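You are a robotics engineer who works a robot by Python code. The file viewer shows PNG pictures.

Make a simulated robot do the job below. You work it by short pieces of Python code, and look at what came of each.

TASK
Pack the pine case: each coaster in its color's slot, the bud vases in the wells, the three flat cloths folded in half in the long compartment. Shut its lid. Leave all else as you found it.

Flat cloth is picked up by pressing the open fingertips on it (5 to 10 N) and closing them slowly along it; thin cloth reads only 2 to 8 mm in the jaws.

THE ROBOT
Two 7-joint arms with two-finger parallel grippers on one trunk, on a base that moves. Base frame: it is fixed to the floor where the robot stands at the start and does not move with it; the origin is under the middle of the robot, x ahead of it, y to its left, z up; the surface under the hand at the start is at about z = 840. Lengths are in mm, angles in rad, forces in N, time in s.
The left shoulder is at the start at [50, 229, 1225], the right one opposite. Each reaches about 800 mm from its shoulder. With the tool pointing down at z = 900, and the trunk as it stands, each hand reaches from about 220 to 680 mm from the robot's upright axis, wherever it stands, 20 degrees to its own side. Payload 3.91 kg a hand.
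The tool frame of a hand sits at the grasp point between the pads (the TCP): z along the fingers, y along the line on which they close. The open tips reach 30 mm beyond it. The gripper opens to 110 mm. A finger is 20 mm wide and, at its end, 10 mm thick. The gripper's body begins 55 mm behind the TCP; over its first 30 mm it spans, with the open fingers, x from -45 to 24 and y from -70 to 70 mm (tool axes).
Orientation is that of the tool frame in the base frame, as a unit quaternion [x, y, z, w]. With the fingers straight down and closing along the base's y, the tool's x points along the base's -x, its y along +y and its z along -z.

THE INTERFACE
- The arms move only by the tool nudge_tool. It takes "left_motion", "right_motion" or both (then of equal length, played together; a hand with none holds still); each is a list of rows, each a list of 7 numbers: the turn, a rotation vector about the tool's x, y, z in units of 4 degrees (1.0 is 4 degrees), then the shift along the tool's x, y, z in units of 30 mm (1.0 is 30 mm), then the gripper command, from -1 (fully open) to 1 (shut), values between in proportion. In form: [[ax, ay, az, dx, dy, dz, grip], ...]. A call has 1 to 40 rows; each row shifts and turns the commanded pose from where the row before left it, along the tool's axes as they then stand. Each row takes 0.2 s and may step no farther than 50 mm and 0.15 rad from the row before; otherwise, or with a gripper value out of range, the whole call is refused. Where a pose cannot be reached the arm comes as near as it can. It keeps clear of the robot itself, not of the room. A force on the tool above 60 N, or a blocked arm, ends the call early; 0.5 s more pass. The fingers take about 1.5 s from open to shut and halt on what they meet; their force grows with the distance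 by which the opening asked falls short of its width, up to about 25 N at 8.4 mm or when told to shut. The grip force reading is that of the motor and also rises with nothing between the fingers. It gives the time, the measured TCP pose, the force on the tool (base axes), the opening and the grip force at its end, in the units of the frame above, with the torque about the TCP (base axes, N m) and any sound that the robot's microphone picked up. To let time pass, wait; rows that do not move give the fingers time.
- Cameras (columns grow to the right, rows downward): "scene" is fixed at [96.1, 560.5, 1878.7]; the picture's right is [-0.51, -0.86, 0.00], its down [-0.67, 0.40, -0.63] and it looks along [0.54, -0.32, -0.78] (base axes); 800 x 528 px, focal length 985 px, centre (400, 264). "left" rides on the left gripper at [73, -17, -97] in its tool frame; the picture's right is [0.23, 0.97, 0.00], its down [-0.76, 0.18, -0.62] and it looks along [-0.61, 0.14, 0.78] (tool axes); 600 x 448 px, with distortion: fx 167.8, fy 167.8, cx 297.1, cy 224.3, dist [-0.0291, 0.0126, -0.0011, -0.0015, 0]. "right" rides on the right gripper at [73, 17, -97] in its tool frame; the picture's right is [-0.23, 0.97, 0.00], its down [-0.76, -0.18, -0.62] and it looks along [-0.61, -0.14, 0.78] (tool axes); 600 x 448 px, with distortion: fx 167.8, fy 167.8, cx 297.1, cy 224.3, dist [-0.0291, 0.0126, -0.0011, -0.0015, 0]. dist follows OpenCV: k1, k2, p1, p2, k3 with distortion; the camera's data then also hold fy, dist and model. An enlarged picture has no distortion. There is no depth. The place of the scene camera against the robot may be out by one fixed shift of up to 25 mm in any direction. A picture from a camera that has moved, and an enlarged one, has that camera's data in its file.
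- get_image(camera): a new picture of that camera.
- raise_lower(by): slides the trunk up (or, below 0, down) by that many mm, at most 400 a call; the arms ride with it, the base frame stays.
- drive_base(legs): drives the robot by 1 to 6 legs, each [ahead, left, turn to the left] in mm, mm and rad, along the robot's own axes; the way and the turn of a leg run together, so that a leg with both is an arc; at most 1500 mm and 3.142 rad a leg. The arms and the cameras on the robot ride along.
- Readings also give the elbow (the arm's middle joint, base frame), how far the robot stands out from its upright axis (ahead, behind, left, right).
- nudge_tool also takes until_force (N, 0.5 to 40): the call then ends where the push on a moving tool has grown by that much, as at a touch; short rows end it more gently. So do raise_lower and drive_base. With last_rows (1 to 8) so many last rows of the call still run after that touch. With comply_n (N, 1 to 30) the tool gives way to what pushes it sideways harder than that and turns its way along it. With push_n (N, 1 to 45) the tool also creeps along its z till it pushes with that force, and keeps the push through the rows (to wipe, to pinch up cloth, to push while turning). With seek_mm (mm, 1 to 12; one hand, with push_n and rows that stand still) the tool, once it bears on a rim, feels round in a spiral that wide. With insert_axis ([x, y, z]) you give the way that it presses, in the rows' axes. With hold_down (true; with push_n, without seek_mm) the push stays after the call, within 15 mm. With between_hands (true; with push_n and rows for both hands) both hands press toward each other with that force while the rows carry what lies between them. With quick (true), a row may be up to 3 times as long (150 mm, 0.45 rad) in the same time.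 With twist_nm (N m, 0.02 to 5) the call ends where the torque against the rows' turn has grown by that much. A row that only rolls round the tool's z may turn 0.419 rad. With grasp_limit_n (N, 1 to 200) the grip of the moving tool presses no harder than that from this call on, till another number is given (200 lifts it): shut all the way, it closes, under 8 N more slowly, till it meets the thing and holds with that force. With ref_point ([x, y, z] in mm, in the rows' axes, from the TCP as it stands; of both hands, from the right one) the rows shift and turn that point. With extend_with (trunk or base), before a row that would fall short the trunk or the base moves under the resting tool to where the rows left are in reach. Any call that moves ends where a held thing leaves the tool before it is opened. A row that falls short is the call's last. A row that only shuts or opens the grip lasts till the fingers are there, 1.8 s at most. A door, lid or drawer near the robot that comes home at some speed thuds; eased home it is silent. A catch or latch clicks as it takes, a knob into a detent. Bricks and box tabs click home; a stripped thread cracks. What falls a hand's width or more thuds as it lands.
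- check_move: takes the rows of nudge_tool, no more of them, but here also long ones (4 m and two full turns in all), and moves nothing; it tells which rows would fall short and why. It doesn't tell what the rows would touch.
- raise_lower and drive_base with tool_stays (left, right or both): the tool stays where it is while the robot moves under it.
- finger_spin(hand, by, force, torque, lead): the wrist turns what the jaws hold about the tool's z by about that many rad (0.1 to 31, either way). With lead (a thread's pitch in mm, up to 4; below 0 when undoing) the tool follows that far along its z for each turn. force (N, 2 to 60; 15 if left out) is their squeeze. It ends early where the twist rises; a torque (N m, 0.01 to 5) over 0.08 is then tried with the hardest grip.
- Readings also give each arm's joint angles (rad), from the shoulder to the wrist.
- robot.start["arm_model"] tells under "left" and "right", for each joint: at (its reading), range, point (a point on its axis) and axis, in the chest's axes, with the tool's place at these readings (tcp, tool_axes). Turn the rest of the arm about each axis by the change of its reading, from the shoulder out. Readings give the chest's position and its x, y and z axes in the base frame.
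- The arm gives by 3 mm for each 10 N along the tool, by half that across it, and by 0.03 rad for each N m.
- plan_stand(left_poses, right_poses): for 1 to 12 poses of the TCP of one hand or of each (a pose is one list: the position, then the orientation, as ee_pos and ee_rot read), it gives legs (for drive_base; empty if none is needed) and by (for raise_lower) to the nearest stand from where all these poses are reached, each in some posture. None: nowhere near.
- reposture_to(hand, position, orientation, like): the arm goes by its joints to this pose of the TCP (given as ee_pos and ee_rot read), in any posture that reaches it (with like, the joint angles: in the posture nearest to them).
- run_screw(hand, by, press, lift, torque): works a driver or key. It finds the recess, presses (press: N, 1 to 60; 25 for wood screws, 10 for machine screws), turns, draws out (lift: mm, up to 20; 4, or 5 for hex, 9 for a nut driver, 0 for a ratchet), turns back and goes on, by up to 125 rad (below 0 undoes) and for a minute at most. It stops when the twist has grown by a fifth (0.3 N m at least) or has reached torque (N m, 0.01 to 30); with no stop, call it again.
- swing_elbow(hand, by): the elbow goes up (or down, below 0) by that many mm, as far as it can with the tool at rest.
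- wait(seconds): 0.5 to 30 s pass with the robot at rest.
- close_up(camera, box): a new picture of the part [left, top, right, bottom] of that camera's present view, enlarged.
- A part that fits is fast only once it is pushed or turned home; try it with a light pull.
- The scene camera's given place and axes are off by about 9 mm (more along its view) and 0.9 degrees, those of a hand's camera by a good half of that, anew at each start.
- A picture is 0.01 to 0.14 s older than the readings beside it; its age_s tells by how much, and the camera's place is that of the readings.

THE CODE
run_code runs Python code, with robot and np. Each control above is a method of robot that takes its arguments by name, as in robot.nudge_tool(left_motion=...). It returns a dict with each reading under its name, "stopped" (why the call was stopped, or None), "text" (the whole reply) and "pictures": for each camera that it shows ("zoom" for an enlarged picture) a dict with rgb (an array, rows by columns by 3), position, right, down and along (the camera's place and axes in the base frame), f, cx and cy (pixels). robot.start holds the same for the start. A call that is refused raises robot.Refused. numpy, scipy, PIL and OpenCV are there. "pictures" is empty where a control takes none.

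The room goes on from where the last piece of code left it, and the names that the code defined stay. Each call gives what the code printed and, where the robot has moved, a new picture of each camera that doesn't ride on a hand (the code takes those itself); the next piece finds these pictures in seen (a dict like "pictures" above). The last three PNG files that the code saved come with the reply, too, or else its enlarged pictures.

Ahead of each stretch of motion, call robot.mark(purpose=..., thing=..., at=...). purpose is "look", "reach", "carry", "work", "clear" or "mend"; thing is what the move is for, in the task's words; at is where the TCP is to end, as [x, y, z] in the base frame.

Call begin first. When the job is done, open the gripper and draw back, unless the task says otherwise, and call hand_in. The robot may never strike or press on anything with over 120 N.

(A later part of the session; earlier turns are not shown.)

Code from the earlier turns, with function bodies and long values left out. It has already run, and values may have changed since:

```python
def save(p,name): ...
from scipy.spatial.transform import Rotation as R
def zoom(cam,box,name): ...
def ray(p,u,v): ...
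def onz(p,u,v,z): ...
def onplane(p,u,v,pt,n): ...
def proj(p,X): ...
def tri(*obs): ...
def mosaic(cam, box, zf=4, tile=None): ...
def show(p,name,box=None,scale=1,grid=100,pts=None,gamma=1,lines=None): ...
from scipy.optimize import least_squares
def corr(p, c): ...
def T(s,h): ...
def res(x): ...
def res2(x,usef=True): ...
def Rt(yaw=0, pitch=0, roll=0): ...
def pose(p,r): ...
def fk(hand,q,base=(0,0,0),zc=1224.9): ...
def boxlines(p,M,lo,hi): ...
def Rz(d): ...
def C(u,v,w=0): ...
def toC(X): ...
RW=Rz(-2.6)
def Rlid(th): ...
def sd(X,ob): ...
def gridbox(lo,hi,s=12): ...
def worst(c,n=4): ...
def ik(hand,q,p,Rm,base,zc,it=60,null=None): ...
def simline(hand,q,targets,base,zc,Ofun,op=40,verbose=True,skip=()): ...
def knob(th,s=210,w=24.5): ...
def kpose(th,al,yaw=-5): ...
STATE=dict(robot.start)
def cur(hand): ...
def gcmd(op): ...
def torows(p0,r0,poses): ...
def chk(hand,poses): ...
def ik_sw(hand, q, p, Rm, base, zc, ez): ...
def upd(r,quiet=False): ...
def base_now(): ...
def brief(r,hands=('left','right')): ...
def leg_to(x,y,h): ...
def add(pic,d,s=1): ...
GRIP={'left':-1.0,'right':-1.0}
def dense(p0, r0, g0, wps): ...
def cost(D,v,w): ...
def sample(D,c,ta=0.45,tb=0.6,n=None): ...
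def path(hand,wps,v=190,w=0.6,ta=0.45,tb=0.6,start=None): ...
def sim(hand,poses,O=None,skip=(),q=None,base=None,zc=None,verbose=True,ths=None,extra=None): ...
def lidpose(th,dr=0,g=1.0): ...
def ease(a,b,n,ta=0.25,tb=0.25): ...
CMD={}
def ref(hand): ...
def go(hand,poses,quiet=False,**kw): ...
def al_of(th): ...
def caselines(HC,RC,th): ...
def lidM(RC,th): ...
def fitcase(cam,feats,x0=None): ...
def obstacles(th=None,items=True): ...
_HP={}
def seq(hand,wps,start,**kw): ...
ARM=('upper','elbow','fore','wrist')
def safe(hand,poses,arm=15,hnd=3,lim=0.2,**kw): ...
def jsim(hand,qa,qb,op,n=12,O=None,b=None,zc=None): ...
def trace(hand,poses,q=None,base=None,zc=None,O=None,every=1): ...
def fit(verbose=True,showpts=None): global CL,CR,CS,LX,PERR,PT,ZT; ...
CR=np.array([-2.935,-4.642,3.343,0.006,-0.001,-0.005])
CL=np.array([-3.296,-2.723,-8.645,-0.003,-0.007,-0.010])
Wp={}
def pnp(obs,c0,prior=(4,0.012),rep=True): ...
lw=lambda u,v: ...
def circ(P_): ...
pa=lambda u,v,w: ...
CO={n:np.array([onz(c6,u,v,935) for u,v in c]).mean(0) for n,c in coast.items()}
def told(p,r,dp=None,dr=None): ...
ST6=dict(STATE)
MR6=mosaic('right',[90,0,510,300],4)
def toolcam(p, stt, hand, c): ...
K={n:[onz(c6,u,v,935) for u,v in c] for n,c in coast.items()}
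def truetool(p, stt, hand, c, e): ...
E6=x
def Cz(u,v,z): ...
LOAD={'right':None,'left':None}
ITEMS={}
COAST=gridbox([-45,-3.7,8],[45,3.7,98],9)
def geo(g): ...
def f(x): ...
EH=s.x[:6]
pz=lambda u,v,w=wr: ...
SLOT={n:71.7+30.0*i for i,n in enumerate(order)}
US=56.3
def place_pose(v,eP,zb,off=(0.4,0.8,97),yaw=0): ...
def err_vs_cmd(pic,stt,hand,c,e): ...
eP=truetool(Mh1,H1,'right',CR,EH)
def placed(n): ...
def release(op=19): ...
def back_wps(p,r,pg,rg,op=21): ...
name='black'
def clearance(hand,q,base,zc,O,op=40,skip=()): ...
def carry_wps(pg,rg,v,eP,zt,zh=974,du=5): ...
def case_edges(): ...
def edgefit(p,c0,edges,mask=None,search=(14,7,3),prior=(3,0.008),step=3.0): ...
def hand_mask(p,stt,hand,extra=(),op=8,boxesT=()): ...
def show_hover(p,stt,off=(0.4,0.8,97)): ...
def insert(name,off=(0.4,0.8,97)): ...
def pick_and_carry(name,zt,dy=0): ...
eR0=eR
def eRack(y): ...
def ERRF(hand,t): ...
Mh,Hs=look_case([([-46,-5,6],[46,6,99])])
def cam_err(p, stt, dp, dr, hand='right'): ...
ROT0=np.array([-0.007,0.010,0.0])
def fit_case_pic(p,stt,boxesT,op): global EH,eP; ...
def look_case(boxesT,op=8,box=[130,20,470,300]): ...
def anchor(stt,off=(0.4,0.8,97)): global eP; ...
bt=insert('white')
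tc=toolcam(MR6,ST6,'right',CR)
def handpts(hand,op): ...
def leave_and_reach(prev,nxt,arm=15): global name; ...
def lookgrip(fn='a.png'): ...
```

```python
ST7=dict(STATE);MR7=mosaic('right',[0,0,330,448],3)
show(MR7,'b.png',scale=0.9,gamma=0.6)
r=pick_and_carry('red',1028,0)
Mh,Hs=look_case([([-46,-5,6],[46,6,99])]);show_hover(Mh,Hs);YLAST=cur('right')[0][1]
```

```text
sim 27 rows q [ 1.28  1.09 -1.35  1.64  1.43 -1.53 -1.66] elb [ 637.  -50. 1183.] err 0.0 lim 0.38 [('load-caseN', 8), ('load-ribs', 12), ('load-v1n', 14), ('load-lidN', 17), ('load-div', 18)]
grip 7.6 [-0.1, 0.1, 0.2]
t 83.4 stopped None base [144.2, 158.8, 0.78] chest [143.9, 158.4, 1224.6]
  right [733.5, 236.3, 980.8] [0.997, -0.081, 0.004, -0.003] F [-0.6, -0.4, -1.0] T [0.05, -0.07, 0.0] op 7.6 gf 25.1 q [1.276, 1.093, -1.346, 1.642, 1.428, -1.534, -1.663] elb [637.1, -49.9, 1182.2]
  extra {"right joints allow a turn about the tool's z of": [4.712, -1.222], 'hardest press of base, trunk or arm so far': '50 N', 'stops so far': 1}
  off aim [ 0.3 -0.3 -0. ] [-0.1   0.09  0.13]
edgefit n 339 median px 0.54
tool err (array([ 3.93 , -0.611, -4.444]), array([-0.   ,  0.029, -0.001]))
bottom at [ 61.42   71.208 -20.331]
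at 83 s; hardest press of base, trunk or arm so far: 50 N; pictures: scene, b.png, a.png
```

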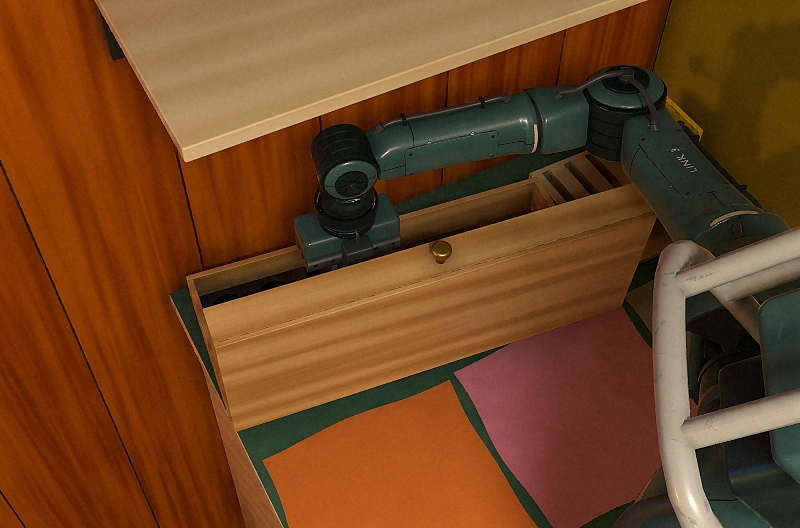

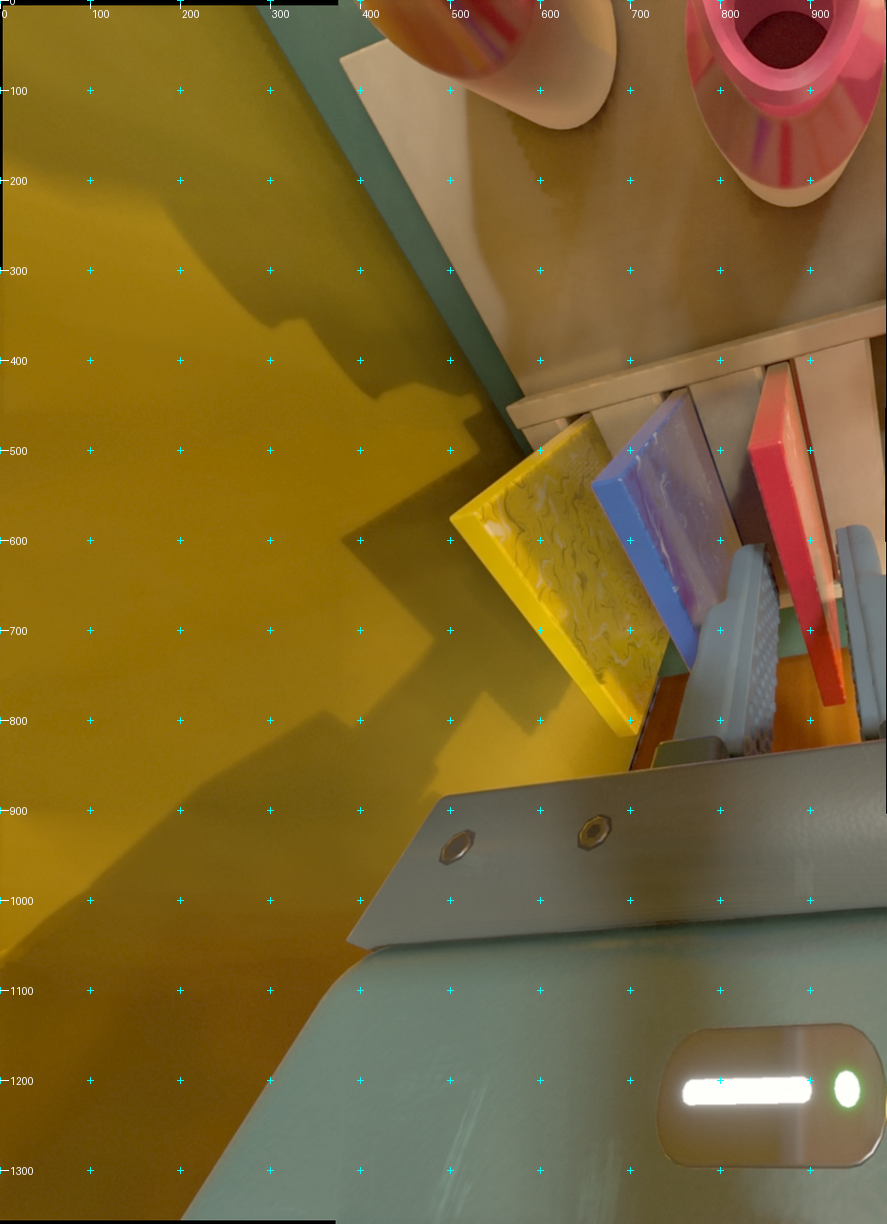

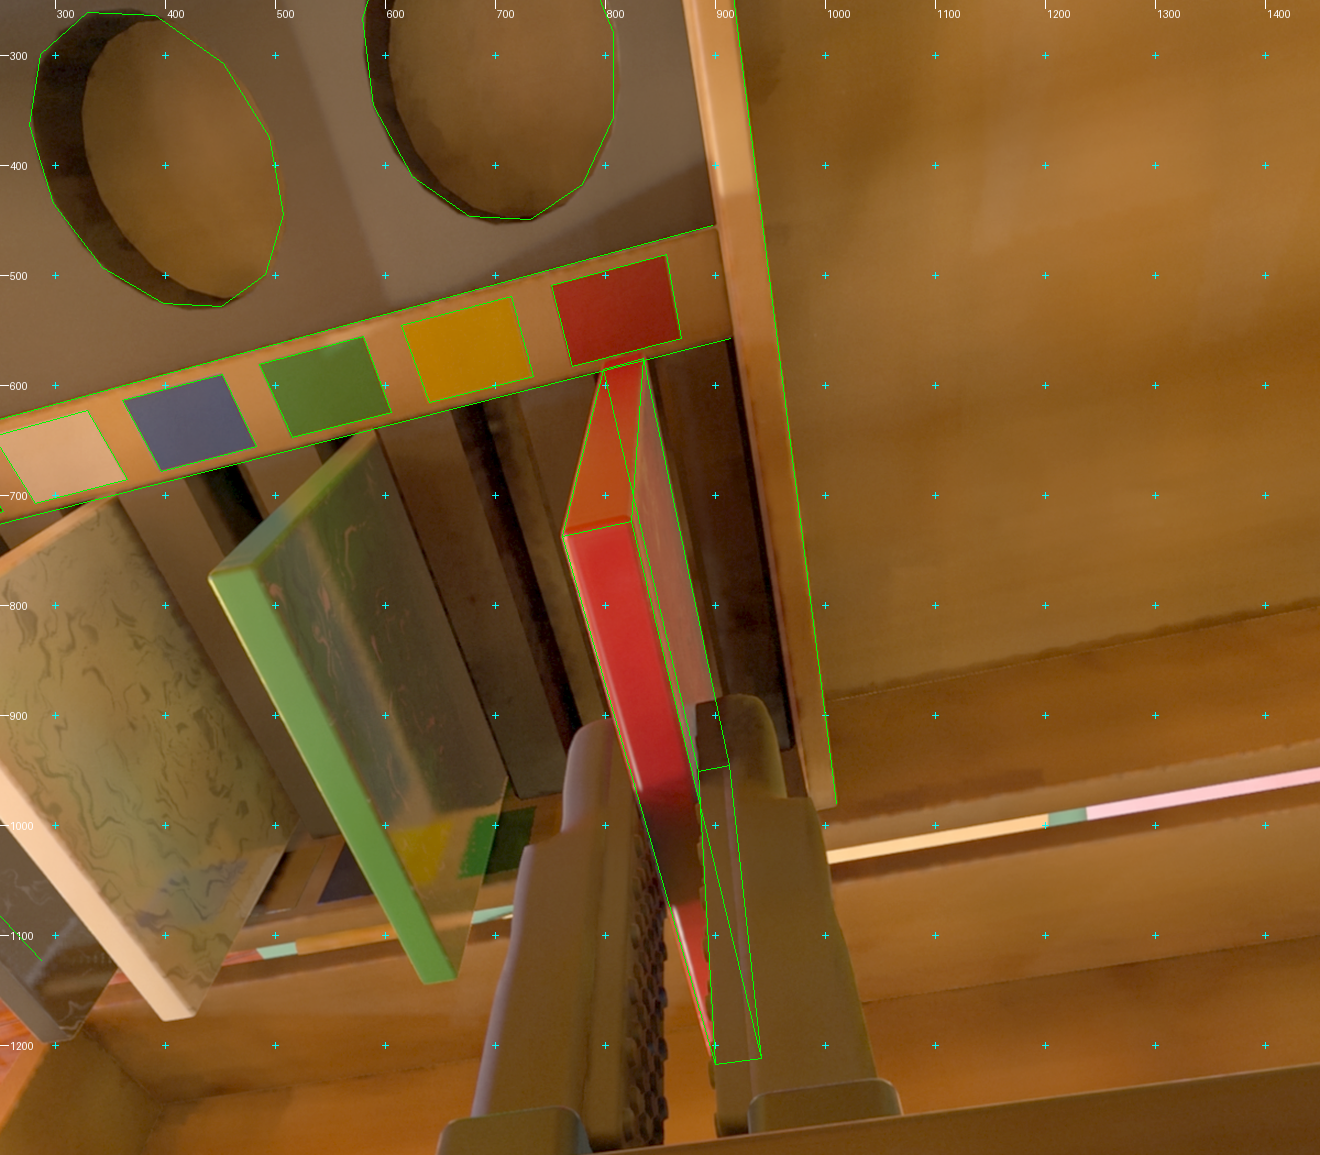

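```python
anchor(Hs)
c7=corr(MR7,CR+cam_err(MR7,ST7,*eRack(-260)));c6r=corr(MR6,CR+E6)
for cam,uvs in((c7,[(659/.9,678/.9),(630/.9,770/.9)]),(c6r,[(397/.85,830/.85),(297/.85,995/.85)])):
    print([[onplane(cam,*uv,[x,0,0],[1,0,0]).round(1) for uv in uvs] for x in(895,900,905)])
print('table edge',onz(c7,255/.9,5/.9,839),onz(c7,500/.9,400/.9,839),'yellow',onz(c7,450/.9,517/.9,935),onz(c7,620/.9,737/.9,935))
print('back seam',onplane(c7,659/.9,678/.9,[0,0,839],[0,0,1]),onplane(c7,690/.9,672/.9,[0,0,839],[0,0,1]))
tc=toolcam(MR7,ST7,'right',CR);print('body corners',[onplane(tc,u/.9,v/.9,[24,0,0],[1,0,0]).round(1) for u,v in[(441,797),(347,940),(330,990),(182,1218)]])
bt=insert('red')
if bt[2]<-53: leave_and_reach('red','blue',arm=9)
```

```text
anchored (array([ 2.05 ,  0.059, -4.467]), array([-0.007,  0.01 ,  0.   ]))
[[array([ 895. , -382.1,  836.5]), array([ 895. , -381.7,  901.8])], [array([ 900. , -385.9,  831. ]), array([ 900. , -385.6,  898.1])], [array([ 905. , -389.8,  825.5]), array([ 905. , -389.4,  894.4])]]
[[array([ 895. , -379.3,  849.3]), array([ 895. , -379.3,  954.2])], [array([ 900. , -386. ,  842.5]), array([ 900. , -386. ,  950.4])], [array([ 905. , -392.7,  835.8]), array([ 905. , -392.7,  946.6])]]
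table edge [ 624.806 -369.815  839.   ] [ 727.454 -370.741  839.   ] yellow [ 740.764 -337.742  935.   ] [ 830.397 -340.874  935.   ]
back seam [ 892.751 -380.358  839.   ] [ 892.926 -359.5    839.   ]
body corners [array([ 24. , -53.9, -56.2]), array([ 24. , -54. , -74.7]), array([ 24. , -51.7, -79.5]), array([ 24. , -52.1, -94.9])]
t 85.8 stopped stopped in row 6 (right hand): the force on the tool changed by as much as was asked; the commanded pose now lies on the row's line, as far along as the tool got base [144.2, 158.8, 0.78] chest [143.7, 158.4, 1224.5]
  right [728.6, 237.1, 945.6] [0.997, -0.081, 0.003, -0.003] F [-0.3, 0.3, 0.5] T [-0.1, 0.01, 0.01] op 7.6 gf 24.8 q [1.21, 1.08, -1.365, 1.634, 1.389, -1.459, -1.653] elb [635.9, -49.1, 1170.1]
  extra {"right joints allow a turn about the tool's z of": [4.712, -1.222], 'hardest press of base, trunk or arm so far': '50 N', 'stops so far': 1, 'stopped in row 6 (right hand)': "the force on the tool changed by as much as was asked; the commanded pose now lies on the row's line, as far along as the tool got"}
  off aim [-0.3 -0.3  3.6] [-0.09  0.2   0.13]
bottom at [ 56.262  71.177 -55.566]
sim 26 rows q [ 1.21  1.83 -1.77  0.97  1.98 -1.17 -0.12] elb [ 514. -226. 1242.] err 0.0 lim 0.44 [('finger-c_red', 3), ('finger-c_blue', 6), ('finger-c_yellow', 9), ('finger-div', 22), ('elbow-lidF', 25)]
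t 91.9 stopped None base [144.2, 158.8, 0.78] chest [143.7, 158.4, 1224.3]
  right [788.2, -290.1, 943.7] [0.024, 1.0, 0.004, 0.004] F [0.0, -0.1, 0.1] T [0.01, 0.0, 0.01] op 20.5 gf 0.1 q [1.206, 1.827, -1.777, 0.972, 1.995, -1.171, -0.126] elb [514.0, -226.0, 1241.9]
  extra {"right joints allow a turn about the tool's z of": [3.142, -2.793], 'hardest press of base, trunk or arm so far': '50 N', 'stops so far': 1}
  off aim [-0.4 -0.7 -0.7] [ 0.29 -0.22 -0.37]
at 92 s; hardest press of base, trunk or arm so far: 50 N; pictures: scene, b.png, a.png
```

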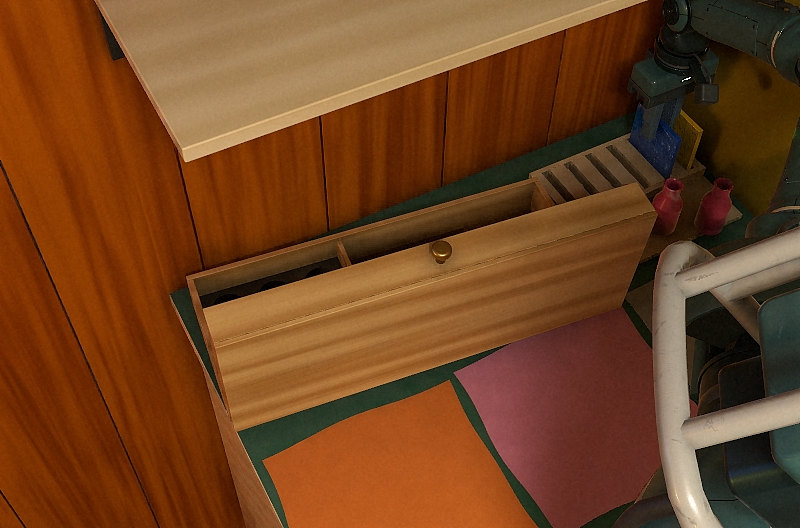

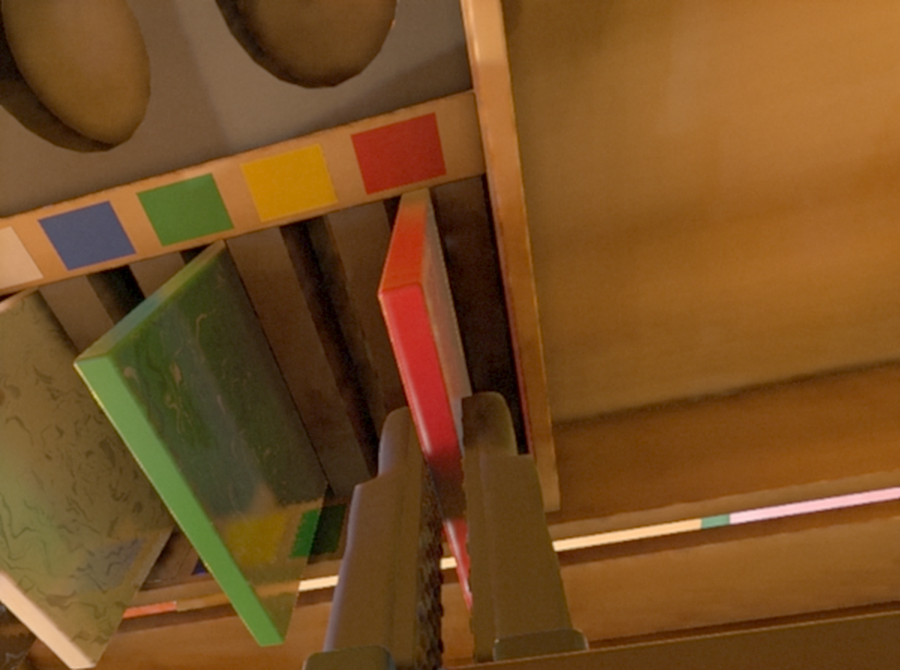

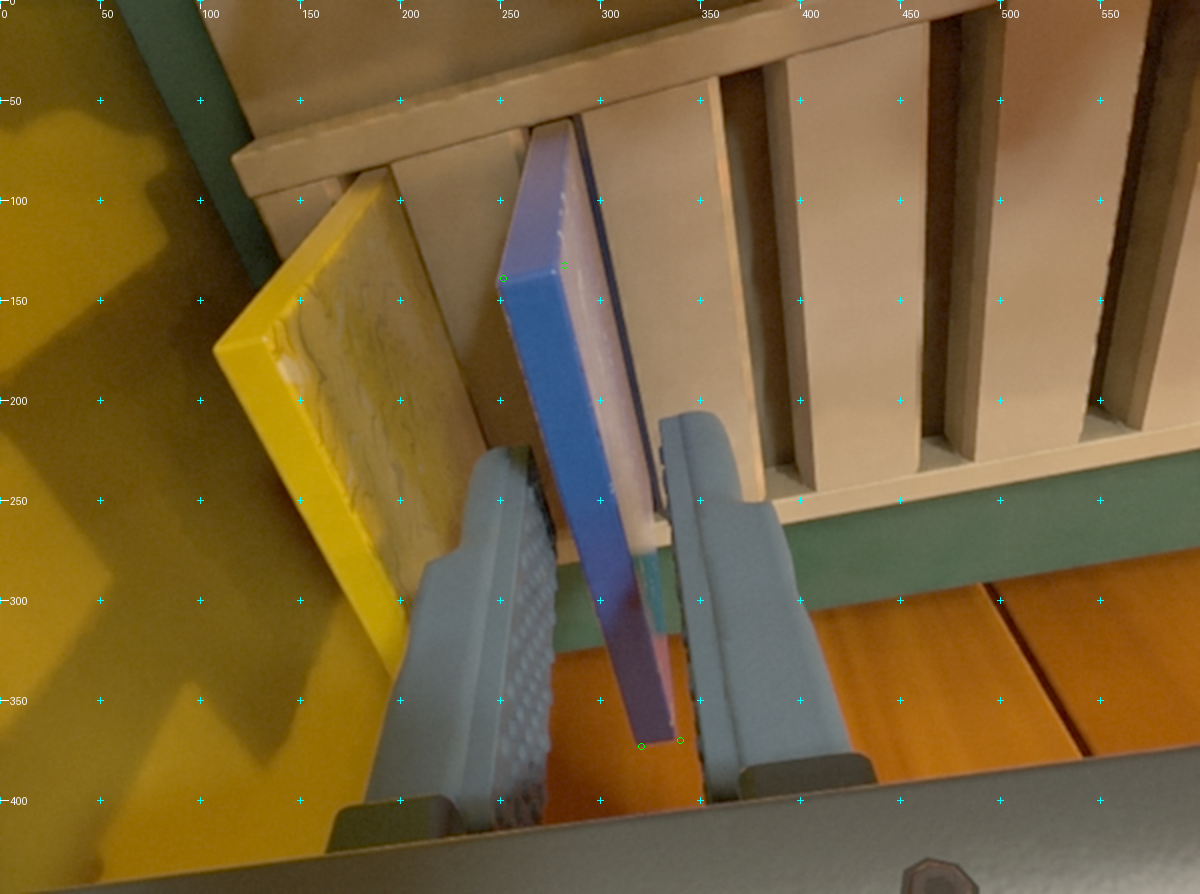

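```python
r=pick_and_carry('blue',1053,-0.8)
Mh,Hs=look_case([([-46,-5,6],[46,6,99])]);show_hover(Mh,Hs);YLAST=cur('right')[0][1]
```

```text
sim 27 rows q [ 1.27  0.79 -1.26  1.34  1.34 -1.6  -1.69] elb [ 644.   41. 1161.] err 0.0 lim 0.25 [('load-caseN', 9), ('load-c_red', 9), ('load-ribs', 10), ('elbow-lidF', 10), ('load-v1n', 11)]
Traceback (most recent call last):
  File "code65", line 2, in <module>
    r=pick_and_carry('blue',1053,-0.8)
  File "code59", line 5, in pick_and_carry
    safe('right',ps,hnd=5,skip={('load','rack'),('load','table')})
    ~~~~^^^^^^^^^^^^^^^^^^^^^^^^^^^^^^^^^^^^^^^^^^^^^^^^^^^^^^^^^^
  File "code38", line 15, in safe
    assert a>=arm and h>=hnd and E<2,('unsafe',a,h,E)
           ^^^^^^^^^^^^^^^^^^^^^^^^^
AssertionError: ('unsafe', 10.71328876704196, 9.048877298164516, np.float64(0.023124329610871377))
at 92 s; hardest press of base, trunk or arm so far: 50 N; pictures: none, as the robot has not moved
```

```python
pg,rg=ref('right');b,zc=base_now();q=np.array(STATE['right_joint angles'])
wps=carry_wps(pg,rg,SLOT['blue'],eP,1053);wps=wps[:-1]+[(wps[-1][0]-[0,0,33],wps[-1][1],None)]
ps=path('right',wps,v=230,w=0.7,start=(pg,rg,1.0))
for ez in(1230,1220,1210,1200):
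    q1,ep,er=ik_sw('right',q,pg,rg.as_matrix(),b,zc,ez);qq,W,E=sim('right',ps,q=q1,verbose=False)
    print(ez,q1.round(2),fk('right',qq,b,zc)[2][3].round(),worst({k:v for k,v in W.items() if k[0] in ARM},4))
```

```text
1230 [ 1.39  1.84 -1.85  0.97  1.88 -1.22 -0.1 ] [ 645.   43. 1166.] [('elbow-lidF', 15), ('fore-knob', 22), ('fore-lidF', 25), ('upper-lidF', 25)]
1220 [ 1.53  1.85 -1.91  0.97  1.8  -1.26 -0.09] [ 647.   44. 1179.] [('fore-knob', 27), ('elbow-lidF', 28), ('fore-lidF', 36), ('upper-lidF', 38)]
1210 [ 1.66  1.86 -1.96  0.97  1.73 -1.3  -0.08] [ 649.   45. 1191.] [('fore-knob', 31), ('elbow-lidF', 40), ('wrist-rightwall', 40), ('wrist-lidF', 40)]
1200 [ 1.78  1.88 -2.    0.97  1.65 -1.34 -0.08] [ 650.   47. 1202.] [('fore-knob', 36), ('wrist-rightwall', 40), ('wrist-lidF', 40), ('elbow-shelf', 43)]
at 92 s; hardest press of base, trunk or arm so far: 50 N; pictures: none, as the robot has not moved
```

```python
robot.mark(purpose='reach',thing='blue coaster',at=pg.round().tolist())
r=upd(robot.swing_elbow(hand='right',by=-42),True);brief(r,('right',));CMD['right']=None
zg=lookgrip()
```

```text
t 93.5 stopped None base [144.2, 158.8, 0.78] chest [143.8, 158.5, 1224.2]
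  right [788.5, -289.6, 943.7] [0.023, 1.0, 0.002, 0.005] F [0.5, 0.2, 0.2] T [-0.03, 0.06, 0.0] op 20.5 gf 0.1 q [1.775, 1.883, -2.0, 0.981, 1.655, -1.332, -0.075] elb [499.1, -236.0, 1200.0]
  extra {'hardest press of base, trunk or arm so far': '50 N', 'stops so far': 1}
at 93 s; hardest press of base, trunk or arm so far: 50 N; pictures: scene, a.png
```

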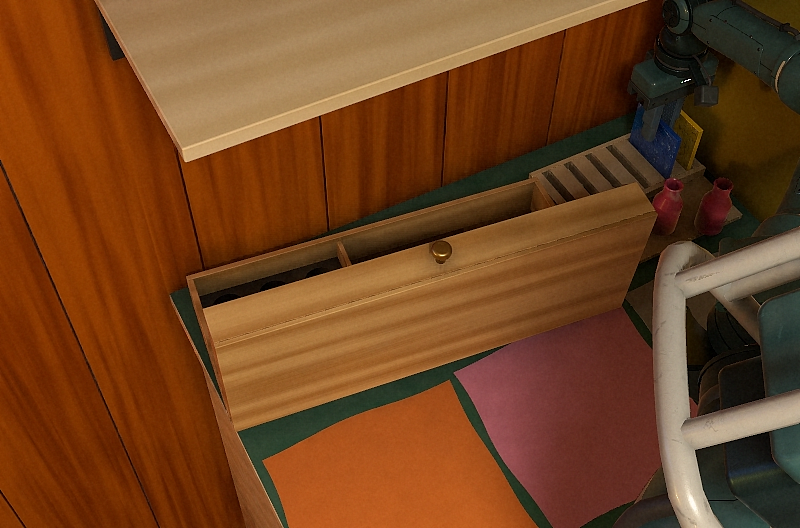

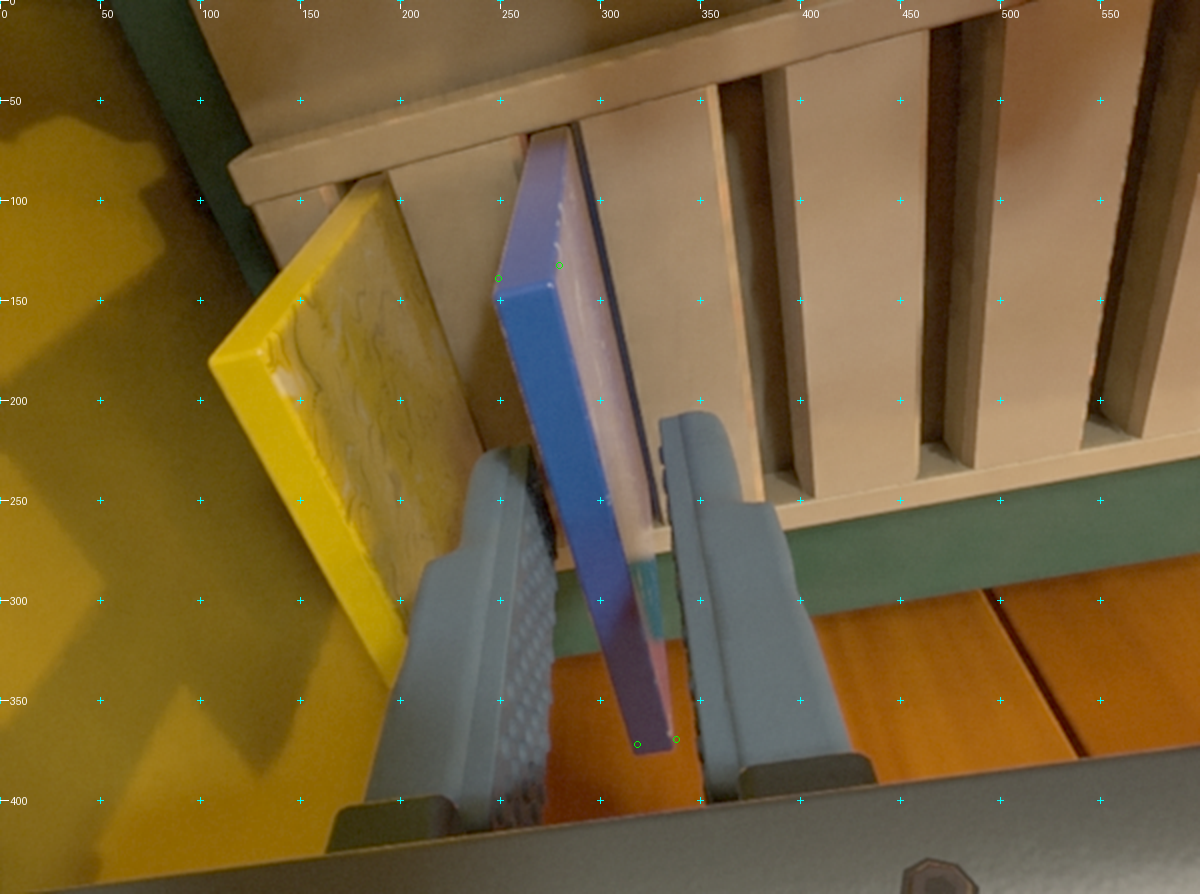

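```python
def coaster_in_tool(z,stt,near,far,s=1):
    tc=toolcam(z,stt,'right',CR)
    f=lambda x:(proj(tc,[[x[0]+45,x[1]+sy*3.7,x[2]] for sy in(-1,1)]+[[x[0]-45,x[1]+sy*3.7,x[2]] for sy in(-1,1)][:len(far)])-np.array(list(near)+list(far))/s).ravel()
    r=least_squares(f,[0,0,8]);print('coaster top centre in tool',r.x,r.fun.round(1));return r.x
ct=coaster_in_tool(zg,STATE,[(493,294),(555,283)],[(634,755),(673,751)],2)
pg,rg=ref('right');dv=rg.apply([ct[0]-0.4,ct[1]-0.8,ct[2]-7]);print(dv)
def pick_and_carry(name,zt,dv=(0,0,0)):
    pg,rg=ref('right');pg=pg+dv;ITEMS.pop('c_'+name,None);LOAD['right']=COAST
    ps=path('right',carry_wps(pg,rg,SLOT[name],eP,zt),v=230,w=0.7,start=(pg,rg,1.0))
    safe('right',ps,hnd=5,skip={('load','rack'),('load','table')})
    r=go('right',[(pg,rg,1.0)],quiet=True);print('grip',r['right_opening'],r['right_wrist_force'])
    assert 6<r['right_opening']<9
    robot.mark(purpose='carry',thing=name+' coaster',at=Cz(US,SLOT[name],943).round().tolist())
    return go('right',ps)
assert np.abs(dv).max()<4
r=pick_and_carry('blue',1054,dv)
Mh,Hs=look_case([([-46,-5,6],[46,6,99])]);show_hover(Mh,Hs);YLAST=cur('right')[0][1]
```

```text
coaster top centre in tool [-1.965 -0.948  6.773] [ 1.4  0.4 -0.2 -0.8 -0.9  0.7 -0.9 -0.1]
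[ 2.28  -1.856  0.243]
sim 27 rows q [ 1.54  0.81 -1.7   1.34  1.58 -1.41 -1.66] elb [ 651.   43. 1214.] err 0.0 lim 0.41 [('load-caseN', 9), ('load-ribs', 10), ('load-c_red', 10), ('load-v1n', 12), ('load-c_green', 15)]
grip 7.6 [-0.2, -0.1, 0.3]
t 100.0 stopped None base [144.2, 158.8, 0.78] chest [144.0, 158.4, 1223.6]
  right [746.0, 325.4, 979.1] [0.997, -0.078, 0.002, -0.006] F [-0.4, 0.3, -1.4] T [-0.04, -0.04, 0.0] op 7.6 gf 25.0 q [1.545, 0.81, -1.707, 1.346, 1.585, -1.403, -1.667] elb [651.1, 41.0, 1214.8]
  extra {"right joints allow a turn about the tool's z of": [4.538, -1.222], 'hardest press of base, trunk or arm so far': '50 N', 'stops so far': 1}
  off aim [-2.  -0.   0.6] [0.26 0.29 0.48]
edgefit n 306 median px 0.76
tool err (array([ 5.065,  0.717, -3.727]), array([-0.01 ,  0.034, -0.   ]))
bottom at [ 59.338 162.126 -21.294]
at 100 s; hardest press of base, trunk or arm so far: 50 N; pictures: scene, a.png
```

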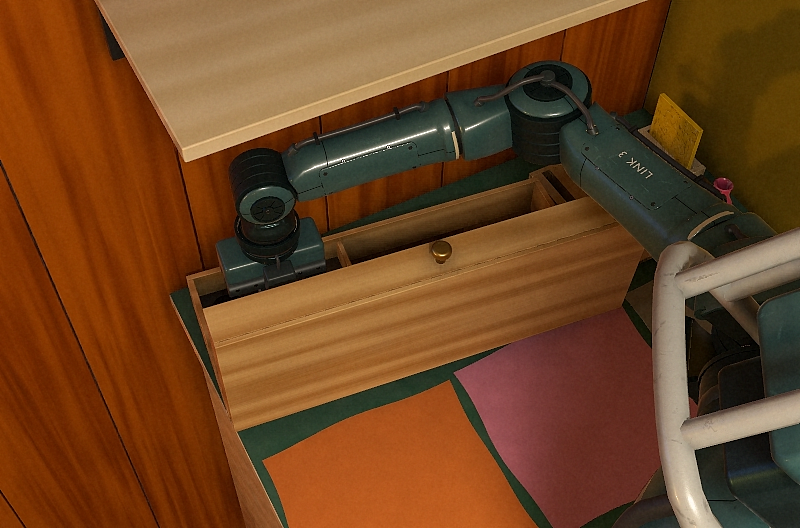

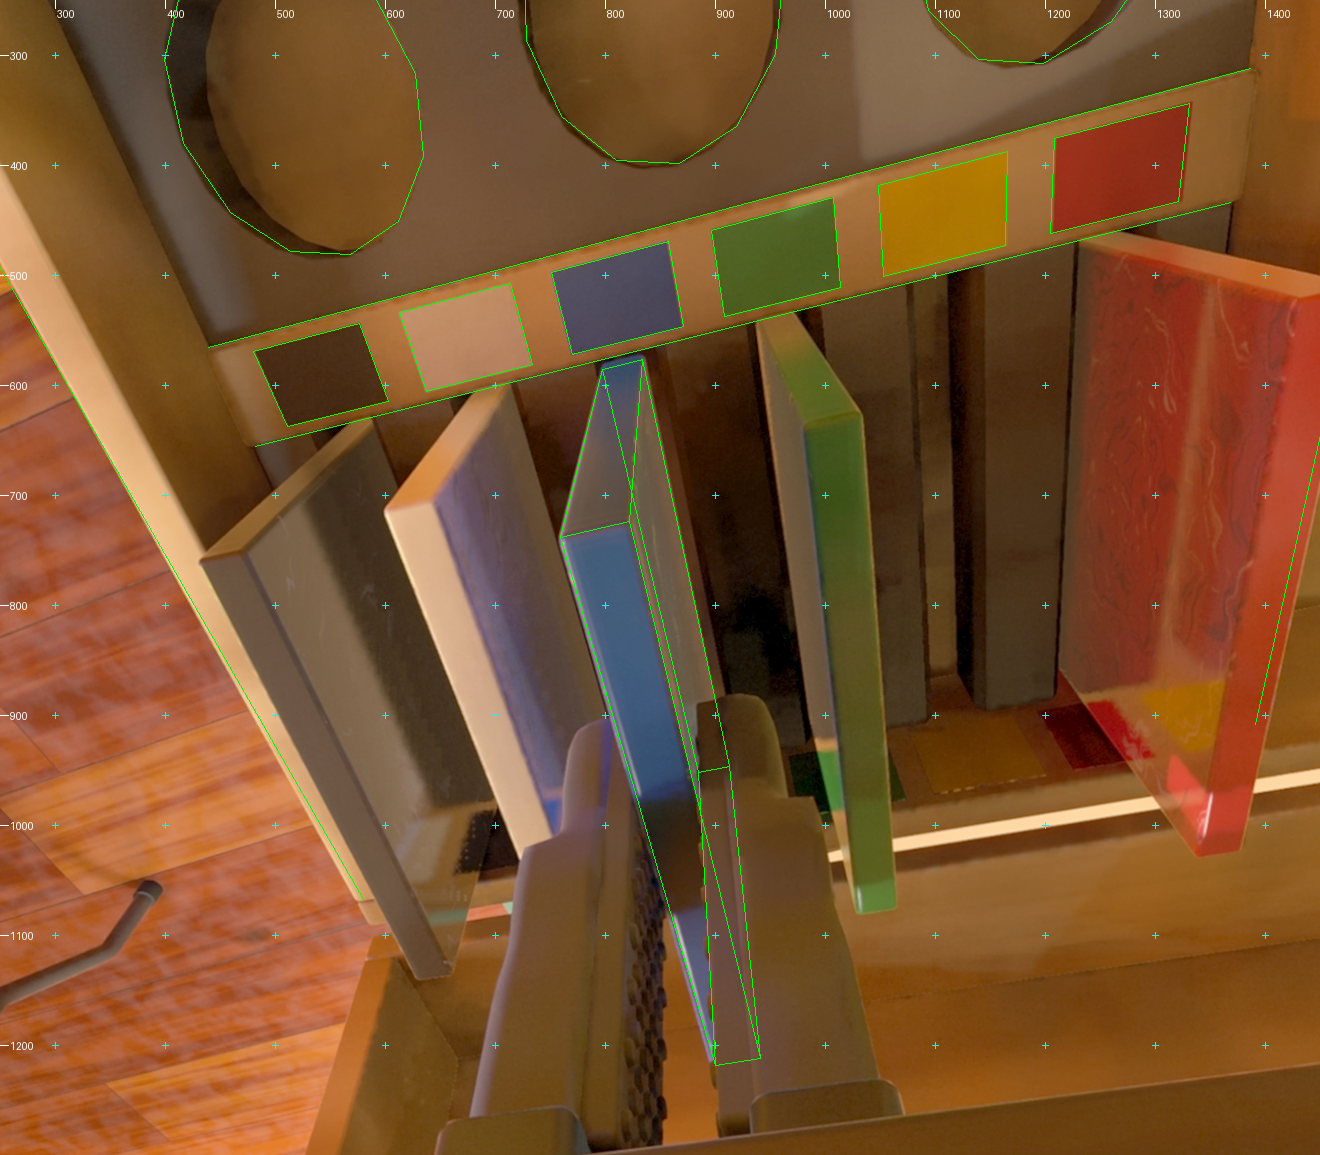

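```python
anchor(Hs)
def resync(hand):
    p,r=cur(hand);pc,rc=ref(hand);CMD[hand]=(p,R.from_rotvec(0.5*(r*rc.inv()).as_rotvec())*rc)
resync('right')
bt=insert('blue',off=(1.0,0.8,97))
eR0=(eR0[0]+np.array([-2.0,1.0,0]),eR0[1])
placed('blue');LOAD['right']=None
_obs1=obstacles
def obstacles(th=None):
    O=_obs1(th);O['rightwall']=(np.array([900,-386,0.]),RW,[-3000,-100,0],[3000,0,3000]);return O
# yellow: lean the hand 6 deg away from the wall, fingers 7 mm left of the coaster's plane
name='yellow';ry=Rt(-2.4,0,-6.0);pyt=CO['yellow']+[0,9.0,10]
print(ry.as_matrix()[:,2])
pg,rg=told(pyt,ry,*eRack(CO['yellow'][1]));p_,r_=ref('right')
wps=back_wps(p_,r_,pg,rg,32);wps[3]=(pg+[0,40,56],Rt(4,0,-5),None,16);wps[4]=(pg+[0,2,34],rg,None,8)
ps=path('right',wps[:5],v=230,w=0.7,start=(p_,r_,gcmd(17)))
q=safe('right',ps,hnd=2)
sim('right',[(pg,rg,gcmd(32))],q=q)
```

```text
anchored (array([ 2.715,  0.378, -3.746]), array([-0.007,  0.01 ,  0.   ]))
t 102.3 stopped stopped in row 6 (right hand): the force on the tool changed by as much as was asked; the commanded pose now lies on the row's line, as far along as the tool got base [144.2, 158.8, 0.78] chest [143.8, 158.3, 1223.6]
  right [742.4, 326.1, 943.9] [0.996, -0.083, 0.005, -0.004] F [0.4, -0.3, 0.7] T [0.02, 0.07, 0.0] op 7.6 gf 25.1 q [1.478, 0.794, -1.714, 1.332, 1.548, -1.342, -1.648] elb [649.9, 45.0, 1199.0]
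  extra {"right joints allow a turn about the tool's z of": [4.538, -1.222], 'hardest press of base, trunk or arm so far': '50 N', 'stops so far': 1, 'stopped in row 6 (right hand)': "the force on the tool changed by as much as was asked; the commanded pose now lies on the row's line, as far along as the tool got"}
  off aim [0.1 0.2 2.7] [ 0.01 -0.04 -0.11]
bottom at [ 56.882 161.881 -56.545]
[-0.004 -0.104 -0.995]
sim 26 rows q [ 1.63  1.88 -1.81  0.97  1.55 -1.4  -0.08] elb [ 498. -237. 1214.] err 0.0 lim 0.51 [('finger-c_blue', 3), ('finger-c_white', 5), ('body-rightwall', 6), ('finger-c_green', 8), ('finger-c_yellow', 16)]
sim 1 rows q [ 1.67  1.85 -1.97  0.92  1.63 -1.3  -0.1 ] elb [ 506. -232. 1209.] err 0.0 lim 0.59 [('finger-c_yellow', 4), ('body-rightwall', 4), ('finger-rightwall', 21), ('wrist-rightwall', 28), ('fore-rightwall', 36)]
at 102 s; hardest press of base, trunk or arm so far: 50 N; pictures: scene, b.png
```

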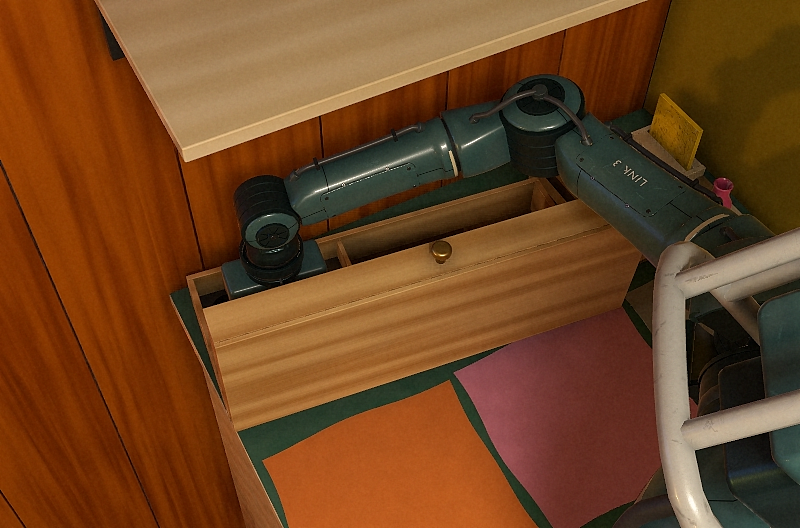

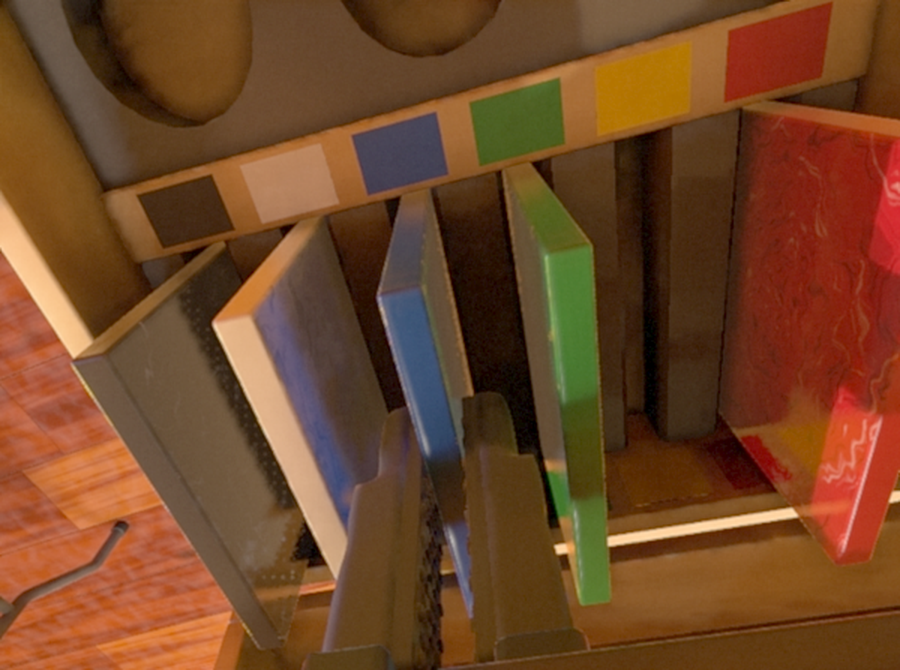

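```python
wps[4]=(pg+[0,8,36],rg,None,8)
ps=path('right',wps[:5],v=230,w=0.7,start=(p_,r_,gcmd(17)))
q=safe('right',ps,hnd=2)
robot.mark(purpose='clear',thing='blue coaster',at=(p_+[0,0,42]).round().tolist());release(17)
robot.mark(purpose='reach',thing='yellow coaster',at=pg.round().tolist())
r=go('right',ps)
ST8=dict(STATE);MR8=mosaic('right',[120,20,400,300],5)
e8=cam_err(MR8,ST8,*eRack(CO['yellow'][1]))
show(corr(MR8,CR+e8),'a.png',scale=0.85,gamma=0.6,pts=K['yellow']+[Wp['racknr']],lines=[np.array([[900,-386,839],[900,-386,1000]])])
```

```text
sim 26 rows q [ 1.63  1.89 -1.79  1.    1.54 -1.41 -0.06] elb [ 497. -238. 1214.] err 0.0 lim 0.51 [('finger-c_blue', 3), ('finger-c_white', 5), ('finger-c_green', 8), ('body-rightwall', 12), ('finger-c_yellow', 17)]
t 108.4 stopped None base [144.2, 158.8, 0.78] chest [143.9, 158.4, 1223.5]
  right [790.5, -311.7, 983.7] [0.018, 0.998, -0.052, 0.001] F [-0.1, -0.1, 0.3] T [0.01, -0.02, 0.0] op 30.6 gf 0.1 q [1.587, 1.88, -1.775, 0.984, 1.567, -1.4, -0.068] elb [499.0, -236.9, 1218.1]
  extra {"right joints allow a turn about the tool's z of": [2.967, -2.793], 'hardest press of base, trunk or arm so far': '50 N', 'stops so far': 1}
  off aim [ 1.4 -0.6  1.3] [-0.13  0.02  0.32]
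at 108 s; hardest press of base, trunk or arm so far: 50 N; pictures: scene, a.png
```

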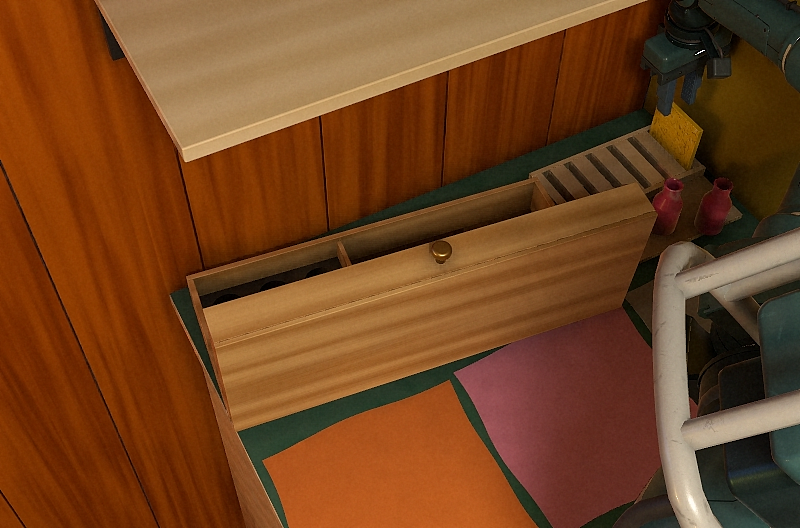

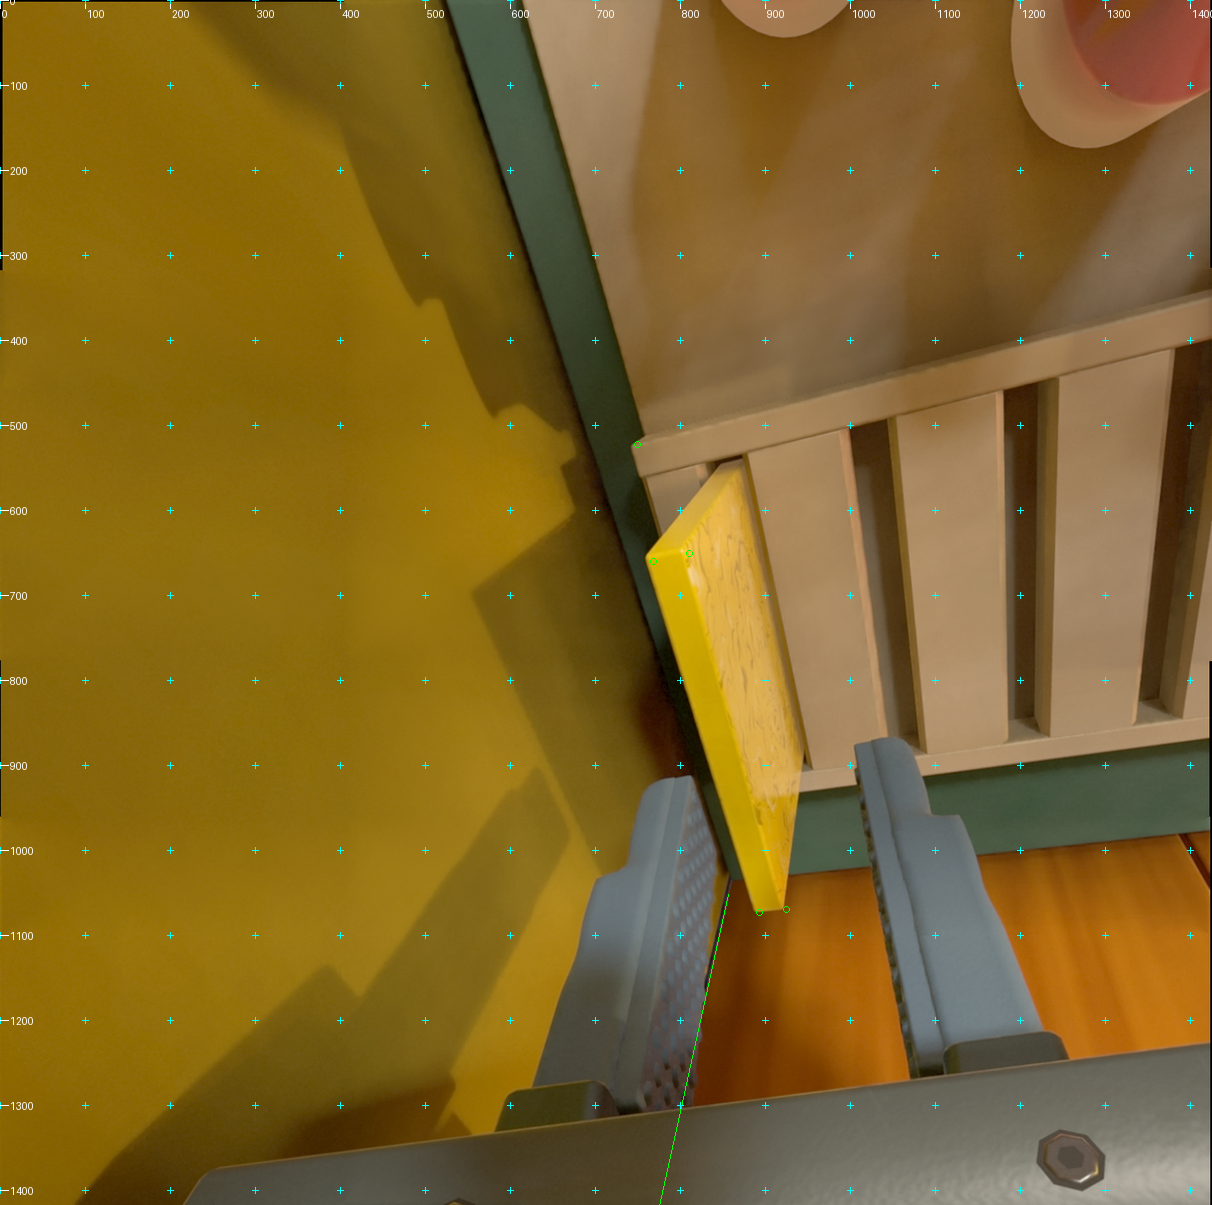

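```python
x,res_=pnp([(MR8,X,np.array(uv)/.85) for X,uv in[(K['yellow'][2],(646,557)),(K['yellow'][3],(683,548)),(K['yellow'][1],(756,912)),(K['yellow'][0],(783,909)),(Wp['racknr'],(632,445))]],CR+e8,prior=(2,0.002))
eY=truetool(MR8,ST8,'right',CR,e8+x);print(eY)
resync('right')
pg,rg=told(pyt,ry,*eY)
ps=path('right',[(pg+[0,0,24],rg,gcmd(34),6),(pg,rg,None)],v=40,ta=0.2,tb=0.2,start=(*ref('right'),GRIP['right']))
r=go('right',ps,until_force=4)
if r['stopped'] is None:
    r=go('right',[(pg,rg,1.0)])
zg=robot.close_up(camera='right',box=[230,110,370,290])['pictures']['zoom'];show(zg,'a.png',scale=2,gamma=0.6,grid=50)
```

```text
world shift [ 1.3    0.756 -0.655] rot [ 0.001  0.001 -0.001] rms 0.82
(array([-1.975, -7.477, -2.184]), array([-0.002,  0.005, -0.001]))
t 110.4 stopped None base [144.2, 158.8, 0.78] chest [143.9, 158.3, 1223.7]
  right [787.1, -320.1, 947.0] [0.023, 0.998, -0.052, 0.0] F [-0.3, 0.1, 0.3] T [-0.01, -0.05, 0.02] op 33.5 gf 0.0 q [1.672, 1.861, -1.967, 0.93, 1.623, -1.3, -0.093] elb [503.1, -233.1, 1209.1]
  extra {"right joints allow a turn about the tool's z of": [2.967, -2.793], 'hardest press of base, trunk or arm so far': '50 N', 'stops so far': 1}
  off aim [-0.9 -0.2 -0.2] [-0.08  0.17 -0.31]
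t 111.2 stopped None base [144.1, 158.8, 0.78] chest [143.8, 158.5, 1223.7]
  right [787.7, -319.5, 947.1] [0.022, 0.999, -0.05, 0.0] F [-0.7, 1.4, 0.6] T [0.13, 0.01, 0.06] op 7.6 gf 24.3 q [1.674, 1.855, -1.97, 0.922, 1.63, -1.302, -0.099] elb [505.0, -232.2, 1209.0]
  extra {'left_mean force': [0.1, -0.02, -0.02], 'right_mean force': [-0.4, 0.61, 0.36], "right joints allow a turn about the tool's z of": [2.967, -2.793], 'hardest press of base, trunk or arm so far': '50 N', 'stops so far': 1}
  off aim [-0.3  0.4 -0.1] [ 0.16  0.17 -0.2 ]
at 111 s; hardest press of base, trunk or arm so far: 50 N; pictures: scene, a.png
```

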